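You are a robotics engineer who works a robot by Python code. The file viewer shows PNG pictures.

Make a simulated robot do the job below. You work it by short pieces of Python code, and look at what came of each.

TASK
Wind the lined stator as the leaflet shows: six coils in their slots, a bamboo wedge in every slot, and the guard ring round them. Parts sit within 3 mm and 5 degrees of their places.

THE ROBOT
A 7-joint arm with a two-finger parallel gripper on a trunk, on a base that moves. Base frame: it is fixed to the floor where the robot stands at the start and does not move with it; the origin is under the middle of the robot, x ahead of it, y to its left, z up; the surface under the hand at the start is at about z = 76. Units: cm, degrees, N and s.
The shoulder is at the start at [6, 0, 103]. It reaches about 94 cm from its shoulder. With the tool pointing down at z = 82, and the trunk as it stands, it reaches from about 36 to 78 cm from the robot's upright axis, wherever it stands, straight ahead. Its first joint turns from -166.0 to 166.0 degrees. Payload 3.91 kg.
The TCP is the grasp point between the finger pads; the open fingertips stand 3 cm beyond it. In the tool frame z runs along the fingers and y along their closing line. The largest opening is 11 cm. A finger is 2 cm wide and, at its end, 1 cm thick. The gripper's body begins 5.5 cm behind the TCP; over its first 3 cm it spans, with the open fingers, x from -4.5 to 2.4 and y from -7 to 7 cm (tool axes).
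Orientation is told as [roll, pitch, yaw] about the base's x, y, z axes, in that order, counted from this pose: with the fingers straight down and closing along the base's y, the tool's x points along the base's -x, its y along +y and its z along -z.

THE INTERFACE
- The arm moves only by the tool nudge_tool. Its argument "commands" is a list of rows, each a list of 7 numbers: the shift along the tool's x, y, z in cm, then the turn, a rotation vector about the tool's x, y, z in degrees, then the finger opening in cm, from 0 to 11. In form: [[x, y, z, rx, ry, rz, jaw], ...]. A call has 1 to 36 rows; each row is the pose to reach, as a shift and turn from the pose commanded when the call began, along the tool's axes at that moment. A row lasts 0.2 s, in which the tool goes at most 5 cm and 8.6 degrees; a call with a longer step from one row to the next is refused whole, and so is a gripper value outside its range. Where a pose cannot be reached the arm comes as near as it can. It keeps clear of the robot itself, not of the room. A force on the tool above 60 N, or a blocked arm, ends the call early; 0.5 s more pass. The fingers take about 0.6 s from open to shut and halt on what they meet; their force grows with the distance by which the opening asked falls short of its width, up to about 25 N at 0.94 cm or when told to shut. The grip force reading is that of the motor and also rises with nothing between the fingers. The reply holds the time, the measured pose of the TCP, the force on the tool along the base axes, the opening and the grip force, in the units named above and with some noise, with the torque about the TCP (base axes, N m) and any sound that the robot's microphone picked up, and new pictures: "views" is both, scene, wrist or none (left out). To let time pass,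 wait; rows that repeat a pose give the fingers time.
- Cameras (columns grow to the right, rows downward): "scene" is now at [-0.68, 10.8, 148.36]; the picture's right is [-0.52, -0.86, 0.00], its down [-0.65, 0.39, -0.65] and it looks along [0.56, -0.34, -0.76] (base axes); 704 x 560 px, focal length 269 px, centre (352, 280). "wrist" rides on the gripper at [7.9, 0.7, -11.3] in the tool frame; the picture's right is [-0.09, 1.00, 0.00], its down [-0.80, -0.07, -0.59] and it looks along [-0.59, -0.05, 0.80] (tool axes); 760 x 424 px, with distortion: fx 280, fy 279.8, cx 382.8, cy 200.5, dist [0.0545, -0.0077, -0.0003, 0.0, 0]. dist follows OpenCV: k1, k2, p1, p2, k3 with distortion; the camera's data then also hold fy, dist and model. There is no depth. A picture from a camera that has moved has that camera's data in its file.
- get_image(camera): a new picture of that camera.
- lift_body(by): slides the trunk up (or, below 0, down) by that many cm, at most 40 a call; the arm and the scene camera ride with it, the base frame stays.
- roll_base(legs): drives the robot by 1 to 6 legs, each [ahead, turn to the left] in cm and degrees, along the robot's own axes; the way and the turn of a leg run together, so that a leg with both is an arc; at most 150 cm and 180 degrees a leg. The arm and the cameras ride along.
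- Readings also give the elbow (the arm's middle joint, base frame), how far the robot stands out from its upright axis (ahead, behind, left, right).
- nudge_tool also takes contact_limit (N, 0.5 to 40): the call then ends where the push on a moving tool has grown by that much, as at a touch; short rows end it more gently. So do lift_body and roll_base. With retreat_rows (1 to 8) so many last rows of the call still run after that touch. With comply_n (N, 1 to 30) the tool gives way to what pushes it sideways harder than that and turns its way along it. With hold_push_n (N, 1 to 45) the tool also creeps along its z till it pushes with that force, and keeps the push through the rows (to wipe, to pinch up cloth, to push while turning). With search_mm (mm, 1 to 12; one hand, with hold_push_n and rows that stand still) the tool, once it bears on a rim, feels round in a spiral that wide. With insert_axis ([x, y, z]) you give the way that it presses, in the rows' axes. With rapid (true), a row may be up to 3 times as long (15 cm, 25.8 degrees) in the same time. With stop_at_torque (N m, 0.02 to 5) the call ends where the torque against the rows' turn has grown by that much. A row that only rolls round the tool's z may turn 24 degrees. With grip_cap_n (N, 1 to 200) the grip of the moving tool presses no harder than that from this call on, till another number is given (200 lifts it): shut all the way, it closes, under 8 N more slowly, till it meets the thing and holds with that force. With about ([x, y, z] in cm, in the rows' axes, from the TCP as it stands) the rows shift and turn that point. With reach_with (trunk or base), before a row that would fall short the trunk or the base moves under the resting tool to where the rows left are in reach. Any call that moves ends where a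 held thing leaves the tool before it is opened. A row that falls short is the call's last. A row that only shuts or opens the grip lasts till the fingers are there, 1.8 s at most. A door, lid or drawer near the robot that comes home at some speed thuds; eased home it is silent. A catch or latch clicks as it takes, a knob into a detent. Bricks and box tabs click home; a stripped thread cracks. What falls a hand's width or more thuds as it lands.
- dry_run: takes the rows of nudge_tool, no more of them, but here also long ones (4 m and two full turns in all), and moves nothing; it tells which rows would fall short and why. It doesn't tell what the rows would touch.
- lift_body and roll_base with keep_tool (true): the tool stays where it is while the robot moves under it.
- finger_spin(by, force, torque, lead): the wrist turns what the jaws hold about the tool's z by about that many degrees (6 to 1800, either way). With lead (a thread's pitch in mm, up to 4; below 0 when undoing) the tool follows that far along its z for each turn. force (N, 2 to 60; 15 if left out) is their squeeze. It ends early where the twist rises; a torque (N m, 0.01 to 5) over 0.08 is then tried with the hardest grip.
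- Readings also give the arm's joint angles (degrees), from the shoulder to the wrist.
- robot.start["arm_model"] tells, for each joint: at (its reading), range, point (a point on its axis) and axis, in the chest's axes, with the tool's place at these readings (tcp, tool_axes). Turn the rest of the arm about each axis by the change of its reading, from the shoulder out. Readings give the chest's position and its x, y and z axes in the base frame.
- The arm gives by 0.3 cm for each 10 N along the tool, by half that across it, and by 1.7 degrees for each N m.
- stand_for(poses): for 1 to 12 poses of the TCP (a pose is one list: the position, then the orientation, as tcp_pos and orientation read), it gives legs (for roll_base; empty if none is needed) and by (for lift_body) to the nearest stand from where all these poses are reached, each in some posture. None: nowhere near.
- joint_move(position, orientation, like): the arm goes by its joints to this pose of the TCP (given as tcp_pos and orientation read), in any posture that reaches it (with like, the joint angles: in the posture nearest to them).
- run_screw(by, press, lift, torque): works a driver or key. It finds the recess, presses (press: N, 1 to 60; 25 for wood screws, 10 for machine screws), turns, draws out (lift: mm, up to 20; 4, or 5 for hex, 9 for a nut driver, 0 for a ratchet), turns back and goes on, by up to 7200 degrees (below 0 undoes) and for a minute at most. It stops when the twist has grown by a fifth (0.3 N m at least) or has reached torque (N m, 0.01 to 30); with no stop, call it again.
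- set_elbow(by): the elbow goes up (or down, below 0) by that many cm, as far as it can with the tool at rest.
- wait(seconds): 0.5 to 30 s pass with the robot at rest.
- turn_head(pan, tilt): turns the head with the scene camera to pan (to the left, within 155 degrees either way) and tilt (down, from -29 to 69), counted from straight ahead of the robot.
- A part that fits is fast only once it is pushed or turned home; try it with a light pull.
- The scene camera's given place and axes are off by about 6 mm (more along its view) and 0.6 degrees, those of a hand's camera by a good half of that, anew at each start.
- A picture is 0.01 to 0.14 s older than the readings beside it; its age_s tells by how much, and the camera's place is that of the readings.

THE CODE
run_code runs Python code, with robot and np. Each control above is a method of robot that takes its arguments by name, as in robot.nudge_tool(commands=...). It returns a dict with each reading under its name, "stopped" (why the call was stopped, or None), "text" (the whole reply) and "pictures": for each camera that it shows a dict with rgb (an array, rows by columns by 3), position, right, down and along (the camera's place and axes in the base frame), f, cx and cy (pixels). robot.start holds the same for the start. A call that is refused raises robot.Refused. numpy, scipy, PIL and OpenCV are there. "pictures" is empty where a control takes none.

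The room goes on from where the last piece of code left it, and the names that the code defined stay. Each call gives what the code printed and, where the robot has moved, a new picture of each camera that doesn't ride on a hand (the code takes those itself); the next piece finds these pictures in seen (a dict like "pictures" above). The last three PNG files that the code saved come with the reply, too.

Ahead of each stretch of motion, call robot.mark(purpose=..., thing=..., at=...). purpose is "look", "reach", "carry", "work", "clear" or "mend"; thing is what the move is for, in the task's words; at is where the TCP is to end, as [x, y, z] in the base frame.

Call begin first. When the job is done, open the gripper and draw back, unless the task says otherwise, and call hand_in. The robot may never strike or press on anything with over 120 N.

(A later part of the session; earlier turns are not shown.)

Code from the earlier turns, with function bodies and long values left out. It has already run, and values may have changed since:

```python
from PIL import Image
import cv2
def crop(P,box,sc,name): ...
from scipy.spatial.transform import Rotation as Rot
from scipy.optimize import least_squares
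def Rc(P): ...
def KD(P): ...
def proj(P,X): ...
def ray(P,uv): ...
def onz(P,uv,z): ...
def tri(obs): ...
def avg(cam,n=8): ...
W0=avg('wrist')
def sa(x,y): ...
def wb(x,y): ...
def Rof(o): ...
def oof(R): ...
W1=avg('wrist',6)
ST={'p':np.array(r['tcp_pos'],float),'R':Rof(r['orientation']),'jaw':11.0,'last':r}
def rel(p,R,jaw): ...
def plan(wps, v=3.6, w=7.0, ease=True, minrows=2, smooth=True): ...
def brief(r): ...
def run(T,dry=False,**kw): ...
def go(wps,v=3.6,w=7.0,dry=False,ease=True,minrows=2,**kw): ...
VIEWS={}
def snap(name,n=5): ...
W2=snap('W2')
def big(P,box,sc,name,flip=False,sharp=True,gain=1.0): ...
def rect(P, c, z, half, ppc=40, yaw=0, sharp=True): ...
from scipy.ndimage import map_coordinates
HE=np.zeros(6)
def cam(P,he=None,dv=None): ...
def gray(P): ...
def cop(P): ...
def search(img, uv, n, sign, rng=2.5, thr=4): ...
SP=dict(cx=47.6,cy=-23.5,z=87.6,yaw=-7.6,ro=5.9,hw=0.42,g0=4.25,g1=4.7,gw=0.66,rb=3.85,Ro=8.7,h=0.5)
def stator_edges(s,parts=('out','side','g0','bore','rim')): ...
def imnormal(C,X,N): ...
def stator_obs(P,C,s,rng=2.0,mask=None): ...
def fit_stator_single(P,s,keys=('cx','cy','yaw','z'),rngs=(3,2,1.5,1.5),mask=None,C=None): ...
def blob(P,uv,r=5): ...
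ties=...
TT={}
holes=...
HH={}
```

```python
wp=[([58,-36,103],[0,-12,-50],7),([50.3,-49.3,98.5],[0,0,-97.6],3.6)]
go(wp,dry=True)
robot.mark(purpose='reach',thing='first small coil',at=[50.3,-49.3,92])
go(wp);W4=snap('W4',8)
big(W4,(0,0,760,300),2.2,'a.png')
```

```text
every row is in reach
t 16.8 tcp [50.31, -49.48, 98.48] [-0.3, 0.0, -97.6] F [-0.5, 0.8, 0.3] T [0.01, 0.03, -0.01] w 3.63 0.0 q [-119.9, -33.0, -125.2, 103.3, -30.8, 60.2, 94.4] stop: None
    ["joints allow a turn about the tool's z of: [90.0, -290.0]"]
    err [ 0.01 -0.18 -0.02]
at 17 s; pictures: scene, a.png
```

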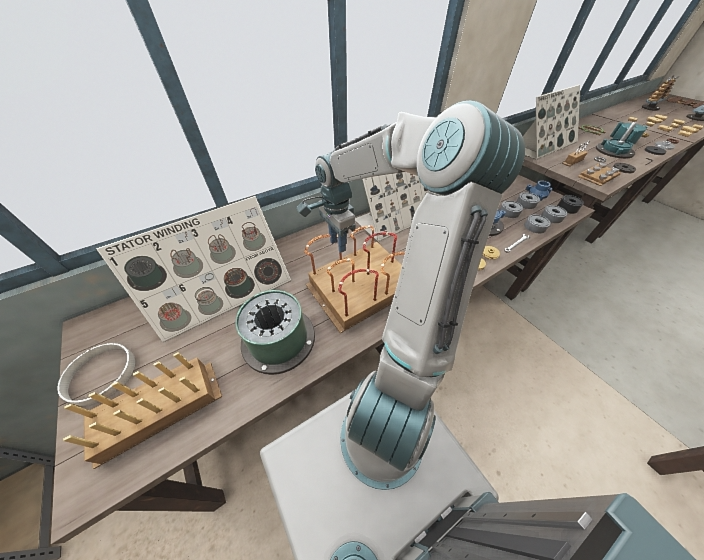

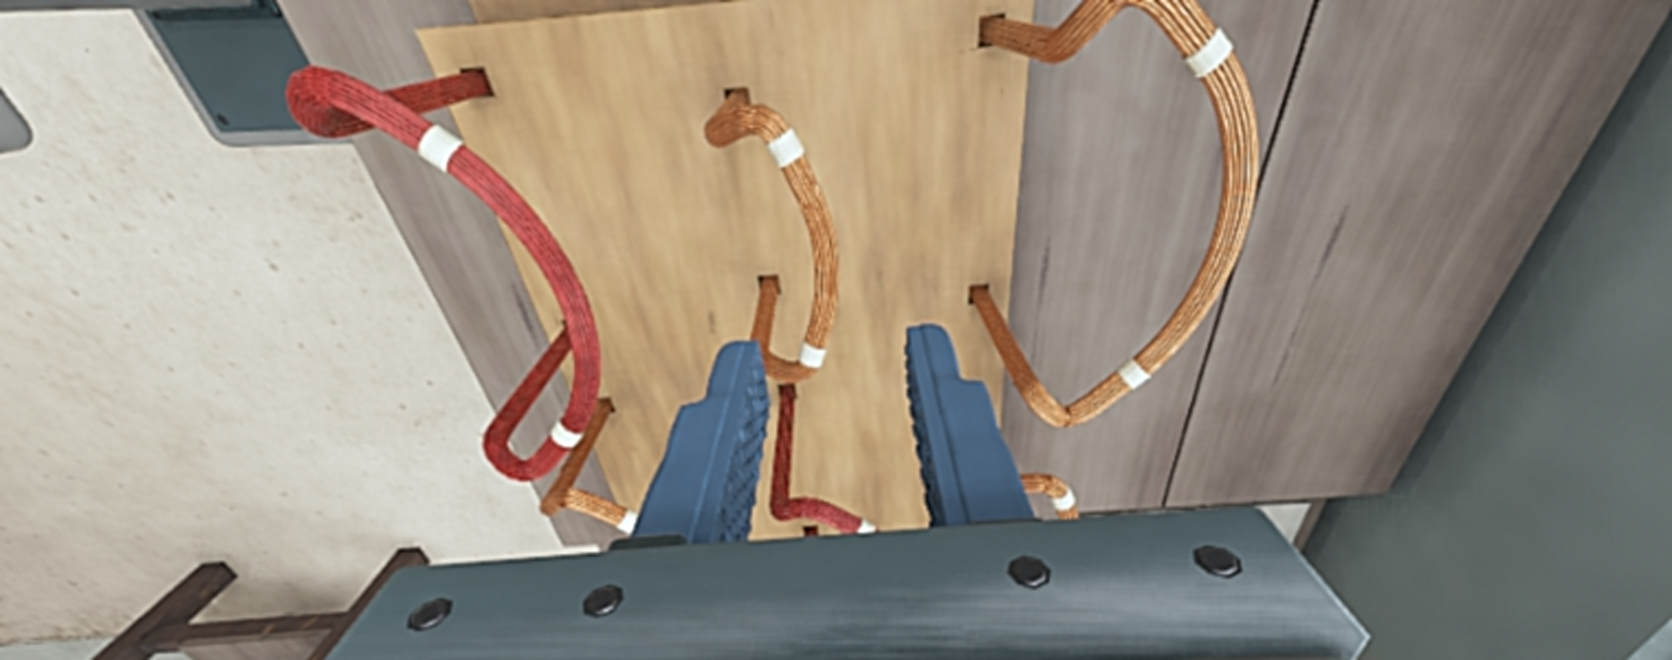

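```python
CS={'sm':dict(a=45,rl=5.4,Ra=6.9,at=28,L=12.5),'med':dict(a=75,rl=5.4,Ra=6.9,at=41,L=13.7),'red':dict(a=75,rl=5.4,Ra=6.9,at=41,L=14.9)}
RT=0.35
def ctype(n): return n[:-1]
def coil_local(sh,lo=2.3,hi=7.5,nl=8,na=13):
    a=np.radians(sh['a']);X=[];T=[];tag=[]
    for sg in(1,-1):
        for z in np.linspace(lo,hi,nl): X.append([sh['rl']*np.cos(a),sg*sh['rl']*np.sin(a),-z]);T.append([0,0,1.]);tag.append('L' if sg>0 else 'R')
    m=sh['at']-6
    angs=list(np.linspace(-m,m,na))+([sg*v for sg in(1,-1) for v in (48,52,56)] if sh['a']>60 else [])
    for b in np.radians(angs): X.append([sh['Ra']*np.cos(b),sh['Ra']*np.sin(b),0]);T.append([-np.sin(b),np.cos(b),0]);tag.append('A')
    return np.array(X),np.array(T),tag
def ties_local(sh):
    b=np.radians(sh['at']);return np.array([[sh['Ra']*np.cos(b),sh['Ra']*np.sin(b),0],[sh['Ra']*np.cos(b),-sh['Ra']*np.sin(b),0]])
def cR(p): return Rot.from_euler('xyz',p[3:6],degrees=True).as_matrix()
def cw(p,sh,X): return (np.atleast_2d(X)-[sh['Ra'],0,0])@cR(p).T+p[:3]   # pose origin = middle of the arc
def finger_mask(P,uv):
    a=P['f32'];x=np.clip(uv[:,0].round().astype(int),0,759);y=np.clip(uv[:,1].round().astype(int),0,423)
    return (uv[:,1]<253-0.075*(uv[:,0]-200))&(a[y,x,2]<a[y,x,0]+8)
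def tube_obs(P,C,X,T,rng=2.5,rt=None,thr=6):
    rt=RT if rt is None else rt
    d=X-C['position'];m=np.cross(T,d);m/=np.linalg.norm(m,axis=1)[:,None]
    uv=proj(C,X);t=proj(C,X+0.05*T)-uv;tl=np.linalg.norm(t,axis=1);t/=tl[:,None];n=np.c_[-t[:,1],t[:,0]]
    w=np.abs(((proj(C,X+rt*m)-proj(C,X-rt*m))*n).sum(1))/2
    im=cop(P);one=np.ones(len(X))
    o1,g1,k1=search(im,uv+n*w[:,None],n,-one,rng,thr);o2,g2,k2=search(im,uv-n*w[:,None],n,one,rng,thr)
    wm=w+(o1-o2)/2; ok=k1&k2&(np.abs(wm-w)<0.15*w+0.5)&((d@C['along'])>3)&(np.linalg.norm(np.cross(T,d),axis=1)/np.linalg.norm(d,axis=1)>0.12)
    q=uv+n*((o1+o2)/2)[:,None]; ok&=finger_mask(P,q)&finger_mask(P,q+n*(w+2)[:,None])&finger_mask(P,q-n*(w+2)[:,None])
    return q,n,ok,wm/w*rt
for k,p in {'redA_L':(440,147),'redA_R':(566,436),'smA_L':(786,148),'smA_R':(813,356),'medB_L':(1209,54),'medB_R':(1134,375)}.items():
    TT.setdefault(k,[]).append(('W4',blob(W4,np.array(p)/2.2-.5,11)))
TT['medB_L'].append(('W1',blob(W1,wb(873,463),4)))
TT['redB_L']=[t for t in TT['redB_L'] if t[0]!='W2']
TT['medA_R']=[('W1',blob(W1,wb(500,271),4))];TT['redB_R']=[('W0',blob(W0,wb(52,383),4))]
CP={}
for n,z in(('smA',89.7),('smB',89.7),('medA',91),('medB',91),('redA',92.2),('redB',92.2)):
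    sh=CS[ctype(n)];m=(HH[n+'_L']+HH[n+'_R'])/2;d=sh['Ra']-sh['rl']*np.cos(np.radians(sh['a']))
    CP[n]=np.array([m[0]+d*np.cos(np.radians(-7.4)),m[1]+d*np.sin(np.radians(-7.4)),z,0,0,-7.4])
SP.update(z=87.9,cx=47.45,cy=-23.4,yaw=-7.38,ro=5.95,hw=0.41,g0=4.33,gw=0.6,rb=3.93)
BAV={'W0':dict(st=1,coils=list(CP)),'W1':dict(st=1,coils=list(CP)),'W2':dict(st=1,coils=list(CP)),'W4':dict(st=0,coils=list(CP))}
SK=('cx','cy','z','yaw','ro','hw','g0','gw','rb')
def BA(edges=True,rng=2.5,verbose=True):
    global HE
    vs=list(BAV);cn=list(CP);ts=list(CS)
    so={};co={}
    for v in vs:
        P=VIEWS[v];P.setdefault('dv',np.zeros(6));C=cam(P)
        if BAV[v]['st']: so[v]=stator_obs(P,C,SP,min(rng,2.0) if edges else 3,BAV[v].get('mask'))
        if edges:
            for c in BAV[v]['coils']:
                sh=CS[ctype(c)];X,T,_=coil_local(sh);co[v,c]=tube_obs(P,C,cw(CP[c],sh,X),T@cR(CP[c]).T,rng)
    x0=np.r_[HE,np.concatenate([VIEWS[v]['dv'] for v in vs]),[SP[k] for k in SK],np.concatenate([CP[c] for c in cn]),CS['sm']['rl'],np.concatenate([[CS[t]['Ra'],CS[t]['at']] for t in ts])]
    def unpack(x):
        i=6;dv={v:x[6+6*j:12+6*j] for j,v in enumerate(vs)};i+=6*len(vs);s=dict(SP);s.update(zip(SK,x[i:i+len(SK)]));i+=len(SK)
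        cp={c:x[i+6*j:i+6*j+6] for j,c in enumerate(cn)};i+=6*len(cn);rl=x[i];i+=1
        cs={t:dict(CS[t],rl=rl,Ra=x[i+2*j],at=x[i+2*j+1]) for j,t in enumerate(ts)};return x[:6],dv,s,cp,cs
    loc0={t:CS[t]['at'] for t in ts}
    def f(x):
        he,dv,s,cp,cs=unpack(x);res=[he/[.3,.3,.3,.4,.4,.4]];XS=stator_edges(s)[0];Cs={v:cam(VIEWS[v],he,dv[v]) for v in vs}
        LX={t:coil_local(dict(cs[t],at=loc0[t]))[0] for t in ts}
        for v in vs:
            res.append(dv[v]/([.15,.15,.05,.12,.12,.15] if v=='W0' else [.05,.05,.05,.1,.1,.1]))
            if v in so: q,n,ok=so[v];res.append((((proj(Cs[v],XS)-q)*n).sum(1))[ok]/0.6)
        for (v,c),(q,n,ok,_) in co.items():
            if ok.any(): res.append((((proj(Cs[v],cw(cp[c],cs[ctype(c)],LX[ctype(c)]))-q)*n).sum(1))[ok]/0.6)
        for k,ob in TT.items():
            c,sd=k.split('_');X=cw(cp[c],cs[ctype(c)],ties_local(cs[ctype(c)]))['LR'.index(sd)]
            for v,p in ob: res.append((proj(Cs[v],X)[0]-p)/0.5)
        if not edges:
            for c in cn:
                sh=cs[ctype(c)];a=np.radians(sh['a'])
                for sd,sg in(('L',1),('R',-1)):
                    X=cw(cp[c],sh,[sh['rl']*np.cos(a),sg*sh['rl']*np.sin(a),81.7-cp[c][2]])
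                    for v,p in holes[c+'_'+sd].items(): res.append((proj(Cs[v],X)[0]-wb(*p))/1.0)
        for c in cn: res.append(cp[c][3:5]/1.5)
        return np.concatenate(res)
    o=least_squares(f,x0,loss='soft_l1',f_scale=1.0,max_nfev=15,x_scale='jac')
    HE,dv,s,cp,cs=unpack(o.x);SP.update(s);CP.update(cp);CS.update(cs)
    for v in vs: VIEWS[v]['dv']=dv[v]
    if verbose:
        sd=np.sqrt(np.diag(np.linalg.pinv(o.jac.T@o.jac)))
        print('rms',np.sqrt(np.mean(o.fun**2)),len(o.fun),'HE',HE,'sd',sd[:6]);print({k:round(float(v),3) for k,v in SP.items()})
        for v in vs:print(v,dv[v])
        for c in cn:print(c,CP[c])
        print({t:{k:round(float(v),2) for k,v in CS[t].items()} for t in CS})
        if co: print('rt',np.median(np.concatenate([c[3][c[2]] for c in co.values()])))
    return co
BA(False,verbose=False);BA(False);BA(True,3,False);co=BA(True,2)
def overlay(P,pts,box,sc,name,flip=False):
    a=big(P,box,sc,None)
    for uv,col in pts:
        for p in np.atleast_2d(uv):
            if np.all(np.isfinite(p)) and abs(p).max()<3000: cv2.circle(a,(int(round((p[0]+.5-box[0])*sc-.5)),int(round((p[1]+.5-box[1])*sc-.5))),2,col,-1)
    if name: Image.fromarray(a).save(name)
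    return a
pts=[]
for c in CP:
    sh=CS[ctype(c)];pts.append((proj(cam(W4),cw(CP[c],sh,coil_local(sh)[0])),(0,0,255)));q,n,ok,_=co['W4',c];pts.append((q[ok],(0,255,0)))
overlay(W4,pts,(110,0,600,260),3.4,'a.png');
```

```text
rms 0.4107377512414607 599 HE [ 0.21 -0.05 -0.2   0.35  0.42  0.06] sd [0.08 0.1  0.13 0.15 0.16 0.17]
{'cx': 46.978, 'cy': -22.94, 'z': 88.298, 'yaw': -7.279, 'ro': 5.857, 'hw': 0.393, 'g0': 4.26, 'g1': 4.7, 'gw': 0.584, 'rb': 3.866, 'Ro': 8.7, 'h': 0.5}
W0 [ 0.05 -0.14 -0.01  0.07  0.02 -0.03]
W1 [-0.    0.    0.01  0.01 -0.01  0.02]
W2 [-0.01  0.01 -0.   -0.08 -0.01 -0.05]
W4 [ 0.   -0.   -0.    0.01 -0.02  0.03]
smA [ 50.06 -48.55  89.76  -0.11  -0.15  -7.85]
smB [ 58.04 -64.63  89.85  -0.11  -0.12  -7.45]
medA [ 40.63 -62.38  90.83  -0.21   0.37  -7.76]
medB [ 62.23 -50.08  90.88  -0.27  -0.48  -7.6 ]
redA [ 42.26 -47.51  92.18  -0.24   0.25  -7.75]
redB [ 50.28 -63.69  92.14   0.26   0.14  -7.65]
{'sm': {'a': 45.0, 'rl': 5.36, 'Ra': 7.13, 'at': 29.05, 'L': 12.5}, 'med': {'a': 75.0, 'rl': 5.36, 'Ra': 7.1, 'at': 42.1, 'L': 13.7}, 'red': {'a': 75.0, 'rl': 5.36, 'Ra': 6.84, 'at': 41.88, 'L': 14.9}}
rms 0.7637805381357451 963 HE [ 0.23 -0.11 -0.16  0.27  0.37 -0.01] sd [0.09 0.22 0.25 0.14 0.16 0.18]
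{'cx': 46.997, 'cy': -22.967, 'z': 88.267, 'yaw': -7.256, 'ro': 5.853, 'hw': 0.393, 'g0': 4.258, 'g1': 4.7, 'gw': 0.583, 'rb': 3.864, 'Ro': 8.7, 'h': 0.5}
W0 [ 0.06 -0.12 -0.02  0.05  0.04 -0.04]
W1 [-0.    0.01  0.05  0.01 -0.03  0.04]
W2 [-0.01  0.    0.01 -0.04 -0.01 -0.14]
W4 [ 0.01 -0.   -0.03  0.02 -0.01  0.08]
smA [ 49.99 -48.48  89.77  -0.57   1.22  -7.63]
smB [ 57.89 -64.63  89.58   0.52   0.83  -7.57]
medA [ 40.7  -62.43  90.57   0.3    1.19  -7.42]
medB [ 62.37 -50.13  90.51  -0.09   1.5   -7.69]
redA [ 42.34 -47.55  91.89  -0.09   1.71  -7.42]
redB [ 50.28 -63.63  91.98   0.52   1.66  -7.44]
{'sm': {'a': 45.0, 'rl': 5.36, 'Ra': 6.81, 'at': 30.14, 'L': 12.5}, 'med': {'a': 75.0, 'rl': 5.36, 'Ra': 6.88, 'at': 43.89, 'L': 13.7}, 'red': {'a': 75.0, 'rl': 5.36, 'Ra': 6.54, 'at': 44.52, 'L': 14.9}}
rt 0.33815129268998656
at 17 s; pictures: a.png
```

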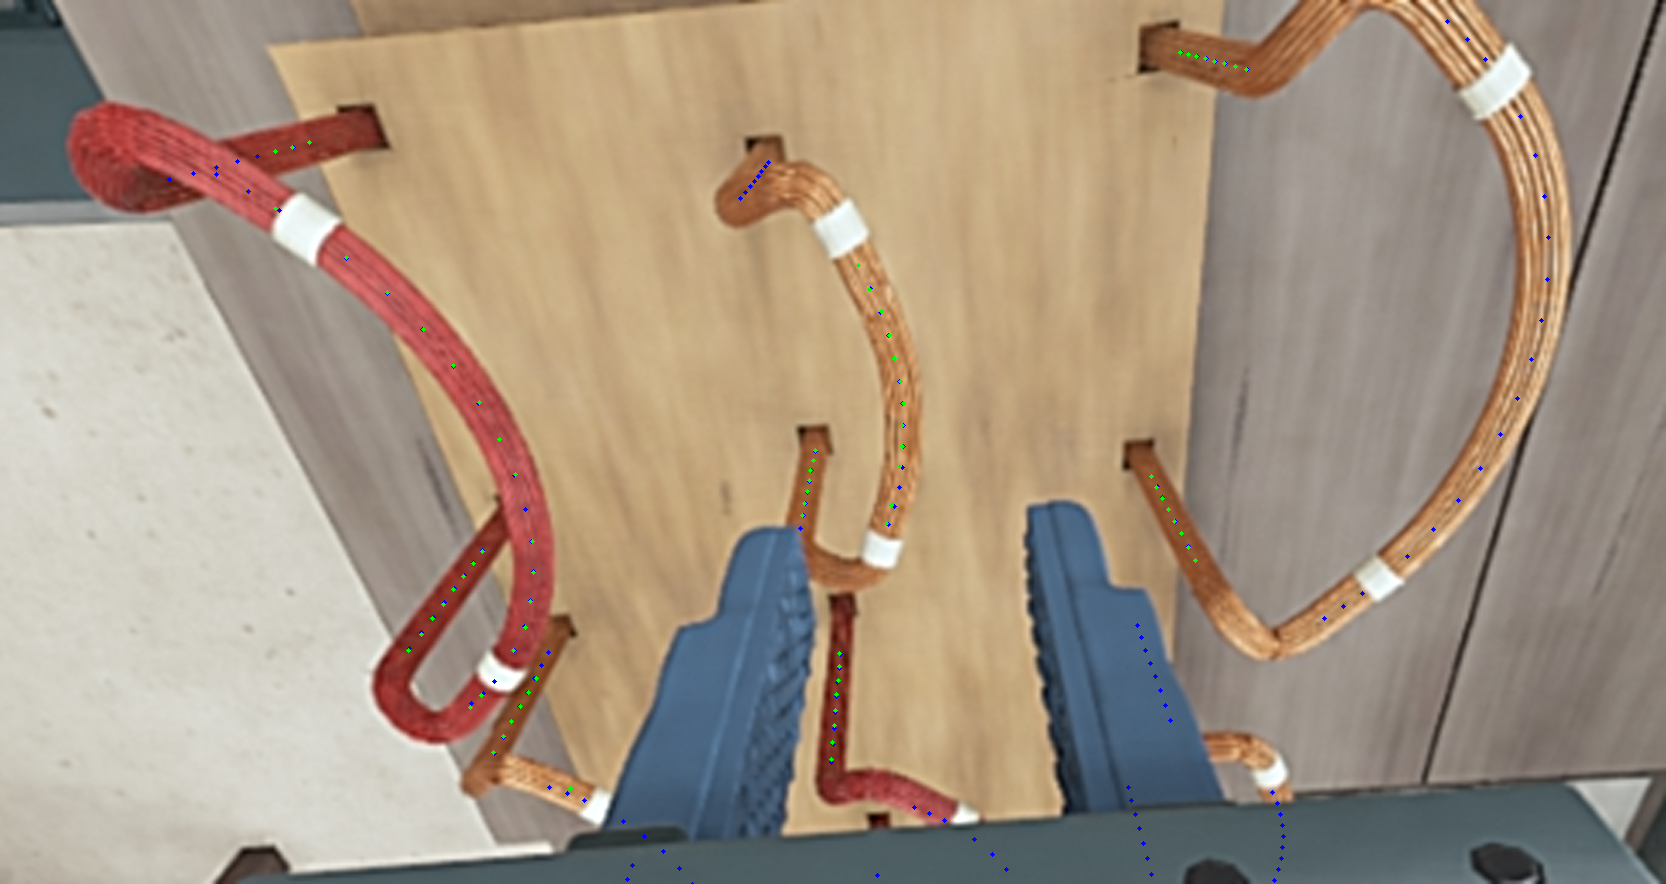

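```python
def tool2w(P,X):
    R=Rof(P['ori']);dv=P.get('dv',np.zeros(6));D=Rot.from_rotvec(dv[3:],degrees=True).as_matrix()
    return P['tcp']+dv[:3]+np.atleast_2d(X)@(D@R).T
for v in('W2','W3','W4'):
    P=VIEWS[v];R=Rof(P['ori']);print(R.T@(P['position']-P['tcp']),(R.T@Rc(P).T).T.ravel().round(4).tolist())
def fingerpts(P):
    h=P['width']/2;X=[[1,s*h,z] for s in(1,-1) for z in np.arange(-3,3.01,.25)]+[[x,s*h,3] for s in(1,-1) for x in np.arange(-1,1.01,.25)]+[[1,s*(h+y),3] for s in(1,-1) for y in np.arange(0,1.01,.25)]
    return proj(cam(P),tool2w(P,X))
a=overlay(W4,[(fingerpts(W4),(255,0,0))],(300,130,470,250),9,'a.png')
a=overlay(W2,[(fingerpts(W2),(255,0,0))],(220,120,560,260),5,'b.png')
for (v,c),(q,n,ok,_) in co.items():
    sh=CS[ctype(c)];e=((proj(cam(VIEWS[v]),cw(CP[c],sh,coil_local(sh)[0]))-q)*n).sum(1)
    if c in('smA','medB','redA'):print(v,c,' '.join('%.1f'%x if k else '.' for x,k in zip(e,ok)))
for k,ob in TT.items():
    c,sd=k.split('_');X=cw(CP[c],CS[ctype(c)],ties_local(CS[ctype(c)]))['LR'.index(sd)]
    print(k,[(v,(proj(cam(VIEWS[v]),X)[0]-p).round(1).tolist()) for v,p in ob])
```

```text
[  8.05   0.74 -11.27] [-0.0863, 0.9962, 0.0003, -0.8018, -0.0692, -0.5936, -0.5914, -0.0513, 0.8048]
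[  8.04   0.7  -11.29] [-0.0885, 0.9961, -0.0015, -0.8011, -0.0721, -0.5943, -0.592, -0.0514, 0.8043]
[  7.94   0.39 -11.29] [-0.0874, 0.9961, -0.001, -0.802, -0.0709, -0.5931, -0.5909, -0.051, 0.8051]
W0 smA -0.1 -0.1 -0.1 -0.1 0.1 0.1 0.1 0.1 -0.1 0.1 0.1 0.1 0.2 . . . . . . . . . 1.5 1.4 . . . . .
W0 medB . . . . . . . . 0.1 0.2 0.2 0.2 0.1 0.2 0.1 0.1 . 0.4 . . . . . . . . . . . . . . 0.9 0.4 .
W0 redA 0.0 0.0 0.0 0.0 0.0 0.1 0.0 0.2 0.0 -0.0 -0.1 -0.1 0.0 0.0 0.1 0.1 0.2 0.3 0.1 0.5 . 0.6 0.1 0.3 0.1 0.3 . . . 0.2 -0.2 -0.5 0.7 0.3 -0.2
W1 smA -0.1 -0.0 -0.0 -0.1 -0.0 0.0 0.1 -0.0 -0.3 -0.3 -0.2 -0.1 -0.1 -0.0 0.1 0.2 . . . . . . 1.4 . 1.5 . . . .
W1 medB 0.1 0.1 0.1 0.1 0.1 0.0 -0.0 -0.0 -0.0 -0.0 -0.0 -0.0 -0.0 -0.1 -0.1 -0.2 . . . . . . . . . . . 0.3 . . 0.2 0.2 . . .
W1 redA 0.3 0.2 0.2 0.1 0.2 0.2 0.1 0.1 -0.1 -0.1 -0.1 -0.1 -0.1 -0.1 -0.1 -0.1 -0.1 0.2 0.4 0.2 0.2 -0.2 0.5 0.1 -0.0 0.2 . 0.1 0.1 0.4 0.1 -0.8 0.3 0.1 -0.3
W2 smA -0.3 -0.4 -0.2 -0.2 -0.1 -0.1 -0.0 -0.0 -0.0 0.0 0.1 0.2 0.1 0.2 0.3 0.4 . . . . . 1.6 . . . . . . .
W2 medB -0.1 0.0 -0.0 -0.1 0.1 -0.1 -0.0 0.0 0.1 0.1 0.1 0.1 0.1 0.0 0.1 0.1 0.5 0.4 0.3 0.5 0.2 0.6 . . . . . . . . . . . 0.6 .
W2 redA . . . . . . . . . . . . . . . . . . . . . . . . . . . . . . . . . . .
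W4 smA . . . . . . . . . -0.2 -0.1 -0.2 -0.2 -0.3 -0.2 -0.0 0.9 0.9 . 0.7 0.5 0.5 -0.2 -0.3 0.2 -0.2 -0.4 0.2 -0.2
W4 medB -0.2 -0.0 -0.0 -0.1 0.0 0.1 -0.0 -0.0 -0.1 -0.1 -0.0 -0.1 -0.1 -0.1 -0.1 -0.1 . . . . . . . . . . . . . . . . . . .
W4 redA . . . . . -0.0 0.1 -0.0 0.1 0.2 0.1 0.2 0.0 0.1 0.1 0.1 0.4 -0.3 -0.1 -0.2 -0.2 . -0.2 -0.2 -0.2 -0.3 -0.2 -0.2 -0.1 0.1 . . . 0.1 -0.7
medA_L [('W0', [0.8, -1.5]), ('W1', [-0.2, -1.1])]
redA_R [('W0', [0.7, -0.8]), ('W1', [-0.5, -1.2]), ('W4', [1.1, -1.4])]
redA_L [('W0', [0.9, -1.6]), ('W1', [-0.2, -1.2]), ('W4', [0.6, -0.1])]
redB_L [('W0', [0.7, -1.6]), ('W1', [0.3, -1.5])]
smA_R [('W0', [0.1, -0.3]), ('W1', [0.3, -0.7]), ('W2', [0.2, -0.4]), ('W4', [-1.5, -0.5])]
smA_L [('W0', [0.3, -0.8]), ('W1', [2.2, -0.5]), ('W2', [-0.7, -1.7]), ('W4', [-1.7, 0.8])]
smB_R [('W0', [1.4, -3.0]), ('W1', [-0.0, -1.9]), ('W2', [1.7, -2.8])]
smB_L [('W0', [0.5, -1.6]), ('W1', [-0.3, -1.8]), ('W2', [-0.0, -2.6])]
medB_R [('W0', [1.0, -1.4]), ('W1', [-0.6, -1.6]), ('W2', [1.9, -1.7]), ('W4', [-0.2, -1.0])]
medB_L [('W4', [-0.2, 0.2]), ('W1', [-0.2, -1.4])]
medA_R [('W1', [1.0, -1.1])]
redB_R [('W0', [0.9, -1.2])]
at 17 s; pictures: a.png, b.png
```

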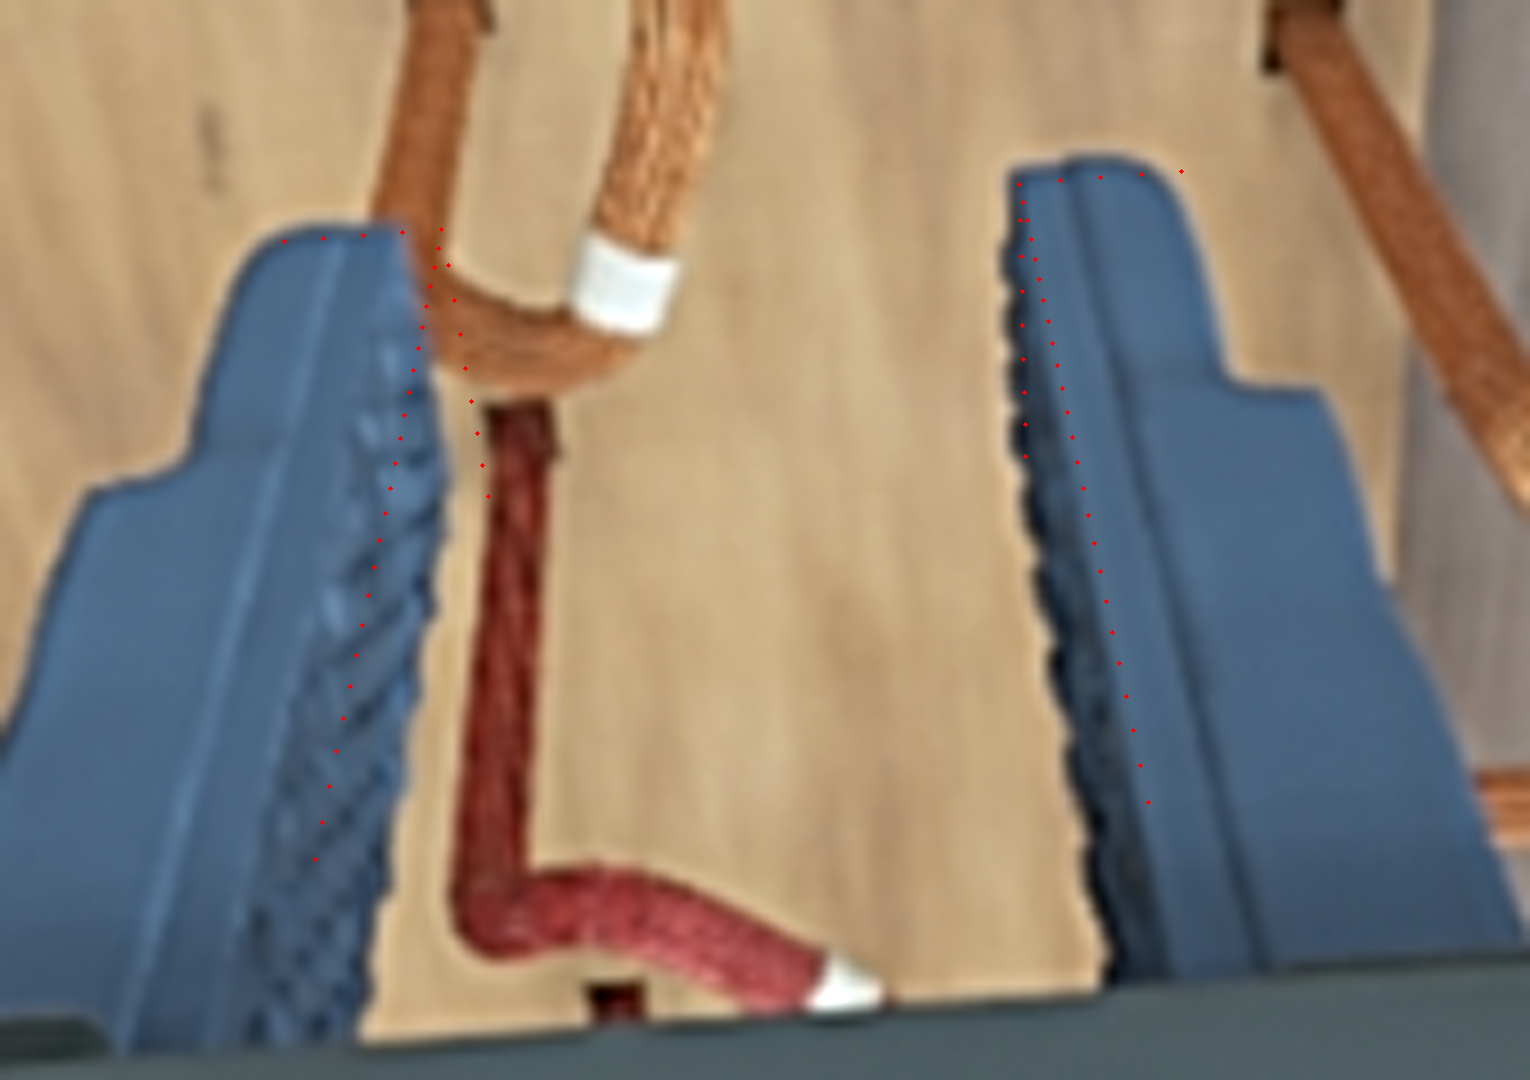

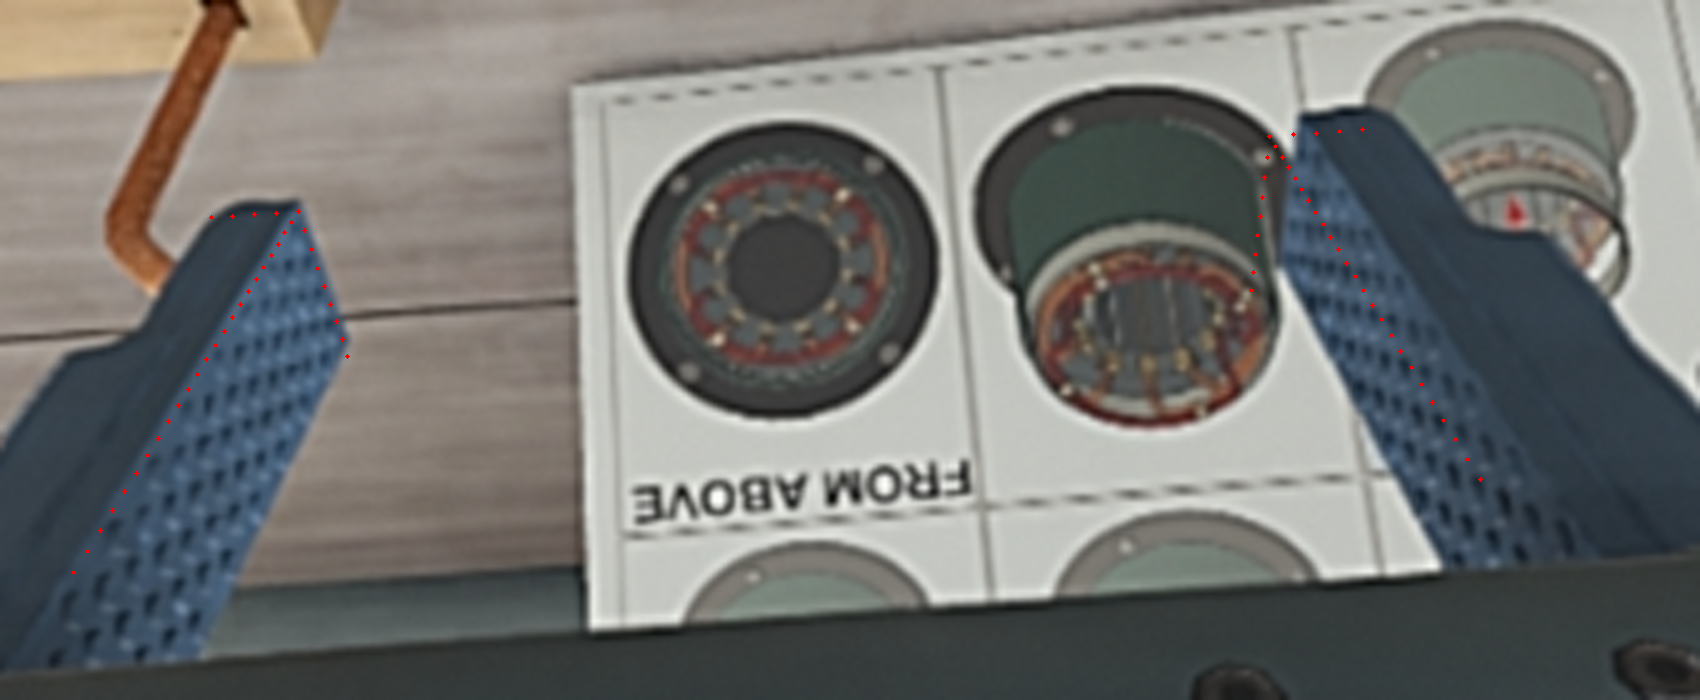

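```python
W1['tcp']=np.array([35.59,-48.46,114.9]);W1['ori']=np.array([0,0,-9.5]);W1['cmd']=(W1['tcp'],Rof(W1['ori']));W1['width']=10.97
W0['tcp']=np.array(robot.start['tcp_pos']);W0['ori']=np.array(robot.start['orientation']);W0['cmd']=(W0['tcp'],Rof(W0['ori']));W0['width']=10.97
RN=np.array(robot.start['arm_model']['tool_axes'])@Rc(W0).T   # camera axes in tool frame (columns)
u_,_,v_=np.linalg.svd(RN);RN=u_@v_;print(RN.T.round(4).tolist())
def toolR(P):
    R=Rc(P).T@RN.T;u,_,vt=np.linalg.svd(R);return u@vt
for v in('W0','W1','W2','W3','W4'):
    P=VIEWS[v];R=toolR(P);print(v,'ori',oof(R),'cmd',oof(P['cmd'][1]),'read',P['ori'],'| off read',R.T@(P['position']-P['tcp']),'off cmd',R.T@(P['position']-P['cmd'][0]))
```

```text
[[-0.0877, 0.9961, 0.0004], [-0.8014, -0.0704, -0.594], [-0.5917, -0.0524, 0.8045]]
W0 ori [-0.01 -0.02 -0.01] cmd [0.  0.  0.1] read [0.  0.  0.1] | off read [  8.12   0.64 -11.35] off cmd [  8.12   0.64 -11.35]
W1 ori [-0.05 -0.13 -9.61] cmd [ 0.   0.  -9.5] read [ 0.   0.  -9.5] | off read [  7.9    0.65 -11.23] off cmd [  7.9    0.65 -11.23]
W2 ori [-0.21 -9.97 -7.01] cmd [  0. -10.  -7.] read [ -0.2 -10.   -7.1] | off read [  8.05   0.75 -11.27] off cmd [  7.94   0.77 -11.32]
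W3 ori [ -0.07 -30.83  -4.95] cmd [  0. -31.  -5.] read [ -0.2 -30.8  -4.9] | off read [  8.04   0.71 -11.3 ] off cmd [  8.09   0.67 -11.3 ]
W4 ori [ -0.22   0.05 -97.58] cmd [  0.    0.  -97.6] read [ -0.3   0.  -97.6] | off read [  7.95   0.41 -11.28] off cmd [  7.77   0.45 -11.26]
at 17 s; pictures: none, as the robot has not moved
```

```python
TN=np.array([7.9,0.7,-11.3])
def toolpose(P):
    R=toolR(P);p=P['position']-R@TN;dv=P.get('dv')
    if dv is not None:
        D=Rot.from_rotvec(dv[3:],degrees=True).as_matrix();t=P.get('tcp',P['position']);p=t+D@(p-t)+dv[:3];R=D@R
    return p,R
def tool2w(P,X):
    p,R=toolpose(P);return p+np.atleast_2d(X)@R.T
PT=dict(position=TN,right=RN[:,0],down=RN[:,1],along=RN[:,2],f=W0['f'],fy=W0['fy'],cx=W0['cx'],cy=W0['cy'],dist=W0['dist'])
FO=[((1,-1,10.97),(279.5,159.7)),((-1,-1,10.97),(289.5,189.5)),((1,1,10.97),(479.5,142.7)),((-1,1,10.97),(475.5,172.1)),((1,-1,3.63),(344.5,154.5)),((-1,-1,3.63),(349.7,182.8)),((1,1,3.63),(411.7,148.4)),((-1,1,3.63),(411.9,178.4))]
def finger_res(he,d):
    X=np.array([[x*(1+d[1]),s*(w/2+d[0]),3+d[2]] for (x,s,w),_ in FO]);return (proj(cam(PT,he),X)-np.array([p for _,p in FO])).ravel()
print(finger_res(HE,[0,0,0]).round(1));print(finger_res(HE*0,[0,0,0]).round(1))
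FD=np.zeros(3)
def BA(rng=2.0,verbose=True,useties=True):
    global HE,FD
    vs=list(BAV);cn=list(CP);ts=list(CS)
    so={};co={}
    for v in vs:
        P=VIEWS[v];P.setdefault('dv',np.zeros(6));C=cam(P)
        if BAV[v]['st']: so[v]=stator_obs(P,C,SP,min(rng,2.0),BAV[v].get('mask'))
        for c in BAV[v]['coils']:
            sh=CS[ctype(c)];X,T,tg=coil_local(sh);q,n,ok,rt=tube_obs(P,C,cw(CP[c],sh,X),T@cR(CP[c]).T,rng)
            co[v,c]=(q,n,ok,np.where(np.array(tg)=='A',1.2 if c[:3]=='red' else 2.5,0.4))
    x0=np.r_[HE,np.concatenate([VIEWS[v]['dv'] for v in vs]),[SP[k] for k in SK],np.concatenate([CP[c] for c in cn]),CS['sm']['rl'],np.concatenate([[CS[t]['Ra'],CS[t]['at']] for t in ts]),FD]
    def unpack(x):
        i=6;dv={v:x[6+6*j:12+6*j] for j,v in enumerate(vs)};i+=6*len(vs);s=dict(SP);s.update(zip(SK,x[i:i+len(SK)]));i+=len(SK)
        cp={c:x[i+6*j:i+6*j+6] for j,c in enumerate(cn)};i+=6*len(cn);rl=x[i];i+=1
        cs={t:dict(CS[t],rl=rl,Ra=x[i+2*j],at=x[i+2*j+1]) for j,t in enumerate(ts)};return x[:6],dv,s,cp,cs
    loc0={t:CS[t]['at'] for t in ts}
    def f(x):
        he,dv,s,cp,cs=unpack(x);res=[he/[.3,.3,.3,.4,.4,.4],finger_res(he,x[-3:])/0.8,x[-3:]/[.06,.05,.08]];XS=stator_edges(s)[0];Cs={v:cam(VIEWS[v],he,dv[v]) for v in vs}
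        LX={t:coil_local(dict(cs[t],at=loc0[t]))[0] for t in ts}
        for v in vs:
            res.append(dv[v]/([.15,.15,.04,.08,.08,.15] if v=='W0' else [.03,.03,.03,.06,.06,.06]))
            if v in so: q,n,ok=so[v];res.append((((proj(Cs[v],XS)-q)*n).sum(1))[ok]/0.5)
        for (v,c),(q,n,ok,sg) in co.items():
            if ok.any(): res.append((((proj(Cs[v],cw(cp[c],cs[ctype(c)],LX[ctype(c)]))-q)*n).sum(1)/sg)[ok])
        for k,ob in TT.items():
            c,sd=k.split('_');X=cw(cp[c],cs[ctype(c)],ties_local(cs[ctype(c)]))['LR'.index(sd)]
            for v,p in ob: res.append((proj(Cs[v],X)[0]-p)/0.7)
        for c in cn: res.append(cp[c][3:5]/1.5)
        return np.concatenate(res)
    o=least_squares(f,x0,loss='soft_l1',f_scale=1.0,max_nfev=12,x_scale='jac')
    HE,dv,s,cp,cs=unpack(o.x);SP.update(s);CP.update(cp);CS.update(cs);FD=o.x[-3:]
    for v in vs: VIEWS[v]['dv']=dv[v]
    if verbose:
        sd=np.sqrt(np.diag(np.linalg.pinv(o.jac.T@o.jac)))
        print('rms',np.sqrt(np.mean(o.fun**2)),len(o.fun),'HE',HE,'sd',sd[:6],'FD',FD,finger_res(HE,FD).round(1));print({k:round(float(v),3) for k,v in SP.items()})
        for v in vs:print(v,dv[v])
        for c in cn:print(c,CP[c])
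        print({t:{k:round(float(v),2) for k,v in CS[t].items()} for t in CS})
    return co
BA(3,False);co=BA(2)
for k,ob in TT.items():
    c,sd=k.split('_');X=cw(CP[c],CS[ctype(c)],ties_local(CS[ctype(c)]))['LR'.index(sd)]
    print(k,[(v,(proj(cam(VIEWS[v]),X)[0]-p).round(1).tolist()) for v,p in ob])
print(toolpose(W4)[0],ST['p'])
```

```text
[-0.1 -0.5 -0.1 -1.1 -5.   1.2 -4.8  2.9 -1.  -0.1 -0.6  1.3 -4.   1.  -3.2  1.3]
[ 4.8 -4.   4.8 -4.3  2.4 -3.   2.  -0.6  4.5 -3.7  4.6 -1.9  2.2 -2.9  2.7 -2. ]
rms 0.4744221959778867 946 HE [ 0.09 -0.01 -0.12  0.43  0.39  0.28] sd [0.04 0.06 0.11 0.1  0.12 0.12] FD [ 0.09 -0.03 -0.02] [ 0.2 -0.2  0.  -1.5 -1.   0.1 -0.8  1.3 -0.6 -0.1 -0.3  0.6 -0.2  0.3  0.5 -0. ]
{'cx': 46.986, 'cy': -23.038, 'z': 88.367, 'yaw': -7.508, 'ro': 5.839, 'hw': 0.392, 'g0': 4.248, 'g1': 4.7, 'gw': 0.581, 'rb': 3.856, 'Ro': 8.7, 'h': 0.5}
W0 [ 0.1  -0.12 -0.01  0.02 -0.03 -0.03]
W1 [-0.01  0.06  0.    0.03  0.02  0.05]
W2 [-0.02 -0.01  0.   -0.04  0.01 -0.11]
W4 [ 0.04 -0.02 -0.   -0.01 -0.02  0.03]
smA [ 49.98 -48.56  89.76  -0.     1.2   -7.59]
smB [ 57.89 -64.65  89.76   0.11   1.21  -7.5 ]
medA [ 40.6  -62.37  90.71  -0.14   1.49  -7.46]
medB [ 62.24 -50.18  90.77   0.07   1.42  -7.64]
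redA [ 42.27 -47.55  91.93  -0.06   1.72  -7.57]
redB [ 50.16 -63.65  91.94   0.42   1.56  -7.53]
{'sm': {'a': 45.0, 'rl': 5.37, 'Ra': 6.9, 'at': 30.03, 'L': 12.5}, 'med': {'a': 75.0, 'rl': 5.37, 'Ra': 6.85, 'at': 44.09, 'L': 13.7}, 'red': {'a': 75.0, 'rl': 5.37, 'Ra': 6.54, 'at': 44.4, 'L': 14.9}}
medA_L [('W0', [-0.0, -1.1]), ('W1', [-0.1, -0.7])]
redA_R [('W0', [0.6, -0.6]), ('W1', [-0.3, -0.9]), ('W4', [1.0, -1.3])]
redA_L [('W0', [1.0, -1.5]), ('W1', [-0.0, -1.2]), ('W4', [0.4, 0.1])]
redB_L [('W0', [0.8, -1.6]), ('W1', [0.2, -1.3])]
smA_R [('W0', [0.0, 0.2]), ('W1', [-0.1, -0.1]), ('W2', [0.2, 0.6]), ('W4', [-0.4, -0.3])]
smA_L [('W0', [0.4, -0.3]), ('W1', [2.3, 0.0]), ('W2', [-0.4, -0.7]), ('W4', [-1.1, 0.6])]
smB_R [('W0', [0.5, -1.0]), ('W1', [-0.2, 0.1]), ('W2', [0.1, 0.4])]
smB_L [('W0', [0.4, -0.0]), ('W1', [0.2, -0.2]), ('W2', [-0.3, -0.1])]
medB_R [('W0', [0.0, -0.2]), ('W1', [-0.5, -0.3]), ('W2', [0.1, 0.4]), ('W4', [0.3, -0.2])]
medB_L [('W4', [-0.2, 0.1]), ('W1', [0.2, -0.3])]
medA_R [('W1', [0.5, -0.1])]
redB_R [('W0', [0.8, -0.9])]
[ 50.07 -49.42  98.46] [ 50.3 -49.3  98.5]
at 17 s; pictures: none, as the robot has not moved
```

```python
OFF={'p':np.zeros(3),'R':np.eye(3)}
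def setoff(P):
    p,R=toolpose(P);OFF['p']=p-P['cmd'][0];OFF['R']=R@P['cmd'][1].T
    print('   off',OFF['p'],Rot.from_matrix(OFF['R']).as_rotvec(degrees=True))
def W(p,R,jaw,yaw=None):
    # true pose -> waypoint in command terms
    o=oof(OFF['R'].T@R); ref=ST['o'][2] if yaw is None else yaw; o[2]+=360*np.round((ref-o[2])/360)
    return (np.array(p,float)-OFF['p'],o,jaw)
def grasp_pose(c,side,dep=0.75):
    R=cR(CP[c])@Rof([0,0,side*90]);return CP[c][:3]+cR(CP[c])@[-0.035,0,0]+R@[0,0,dep-3],R
setoff(W4)
gp,gR=grasp_pose('smA',-1);print(gp,oof(gR))
robot.mark(purpose='reach',thing='first small coil',at=gp.tolist())
go([W(gp+[0,0,2.5],gR,2.8),W(gp,gR,2.4)],v=2.0)
W5=snap('W5',5);print(toolpose(W5)[0]-gp,oof(toolpose(W5)[1]))
def inhand_show(P,p,sh,box=(250,0,520,250),sc=4.5,name='a.png',extra=[]):
    C=cam(P);overlay(P,[(proj(C,cw(p,sh,np.r_[coil_local(sh)[0],ties_local(sh)])),(0,0,255))]+extra,box,sc,name)
inhand_show(W5,CP['smA'],CS['sm'],extra=[(fingerpts(W5),(255,0,0))])
```

```text
off [-0.23 -0.12 -0.04] [0.08 0.19 0.04]
[ 49.99 -48.56  92.01] [ -1.2   -0.   -97.59]
t 18.4 tcp [50.09, -48.46, 91.97] [-0.9, 0.0, -97.7] F [0.2, 0.6, 0.6] T [-0.01, 0.03, 0.01] w 2.44 0.0 q [-122.4, -39.0, -127.3, 107.6, -38.4, 54.1, 101.5] stop: None
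    ["joints allow a turn about the tool's z of: [80.0, -300.0]"]
    err [-0.13 -0.02 -0.07]
[-0.08  0.02  0.  ] [ -0.9   -0.04 -97.59]
at 18 s; pictures: scene, a.png
```

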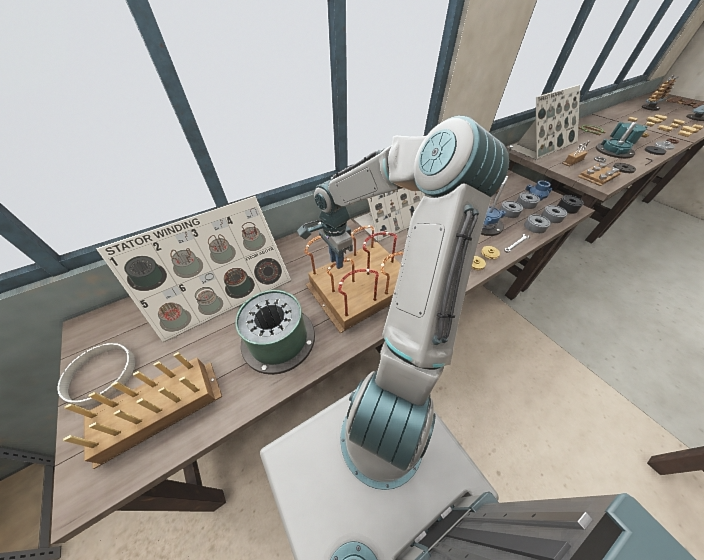

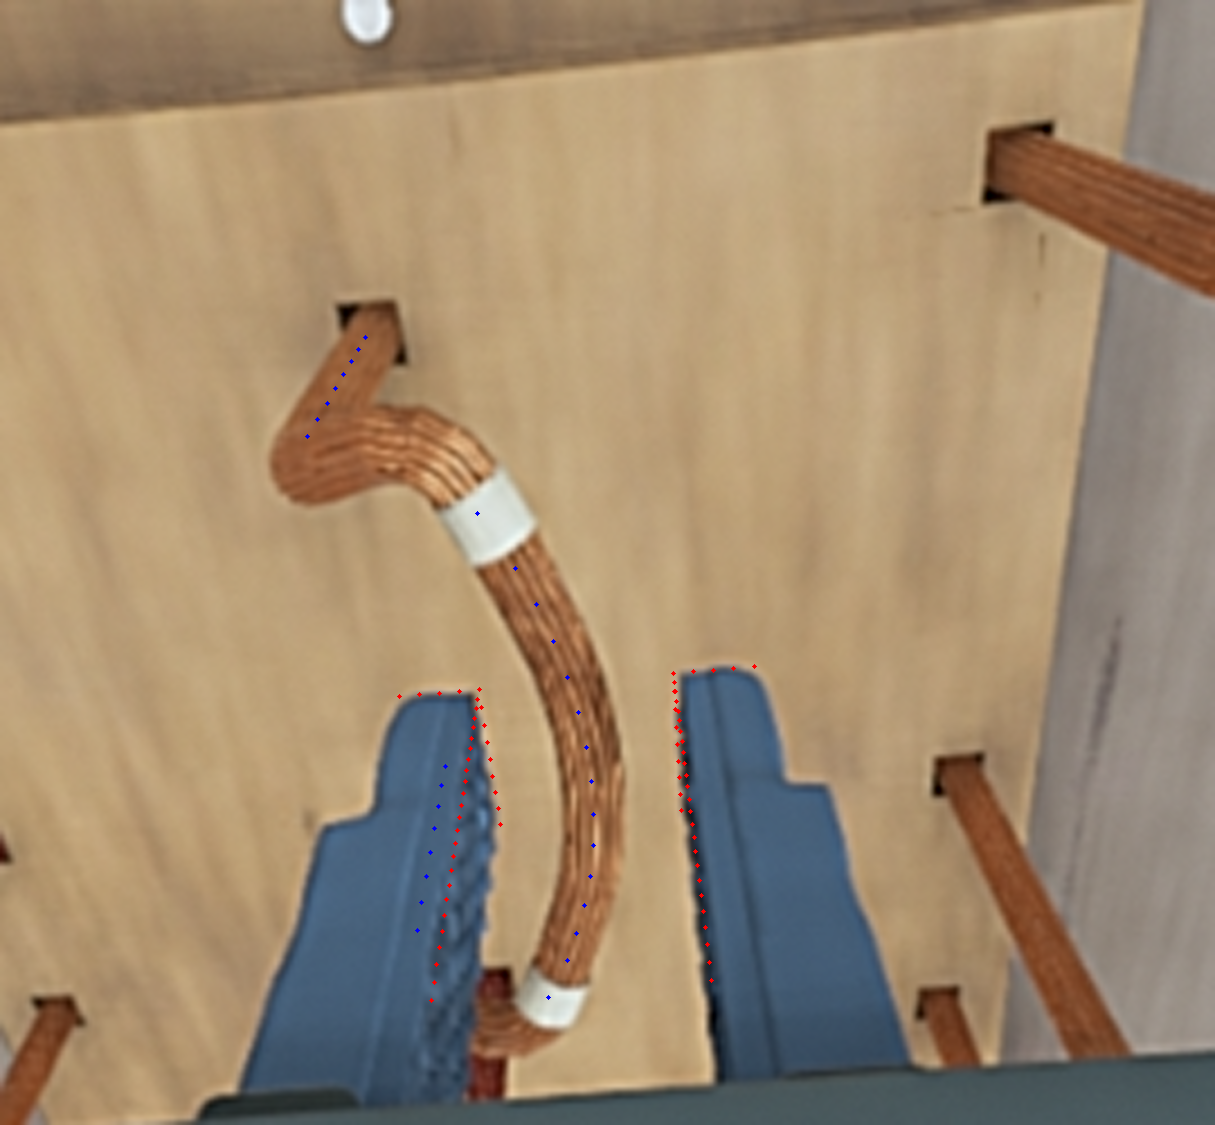

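```python
def grip(jaw,**kw):
    return run(np.array([[*ST['p'],*ST['o'],jaw]]),**kw)
grip(0)
W6=snap('W6',4)
robot.mark(purpose='carry',thing='first small coil',at=[47.9,-16.2,106.5])
up=gR@[0,0,-1]
go([(ST['p']+up*7,ST['o'],0),(ST['p']+up*7+[0,0,8],ST['o'],0)],v=2.5)
W7=snap('W7',8)
big(W7,(200,0,520,250),4.5,'a.png');big(W6,(200,0,520,250),3,'b.png');
```

```text
t 19.0 tcp [50.11, -48.47, 91.96] [-0.9, -0.1, -97.6] F [-0.7, 0.0, 0.7] T [0.0, -0.02, 0.1] w 0.89 25.3 q [-122.4, -39.0, -127.3, 107.6, -38.4, 54.1, 101.4] stop: None
    ['mean force: [-0.14, -0.01, 0.2]', "joints allow a turn about the tool's z of: [80.0, -300.0]"]
    err [-0.11 -0.03 -0.08]
t 21.1 tcp [50.3, -48.38, 107.14] [-0.9, -0.1, -97.7] F [0.1, 0.9, -1.5] T [-0.04, -0.01, 0.0] w 0.89 25.4 q [-115.7, -29.3, -116.5, 96.3, -27.4, 72.6, 93.2] stop: None
    ["joints allow a turn about the tool's z of: [90.0, -290.0]"]
    err [-0.07  0.08  0.1 ]
at 21 s; pictures: scene, a.png, b.png
```

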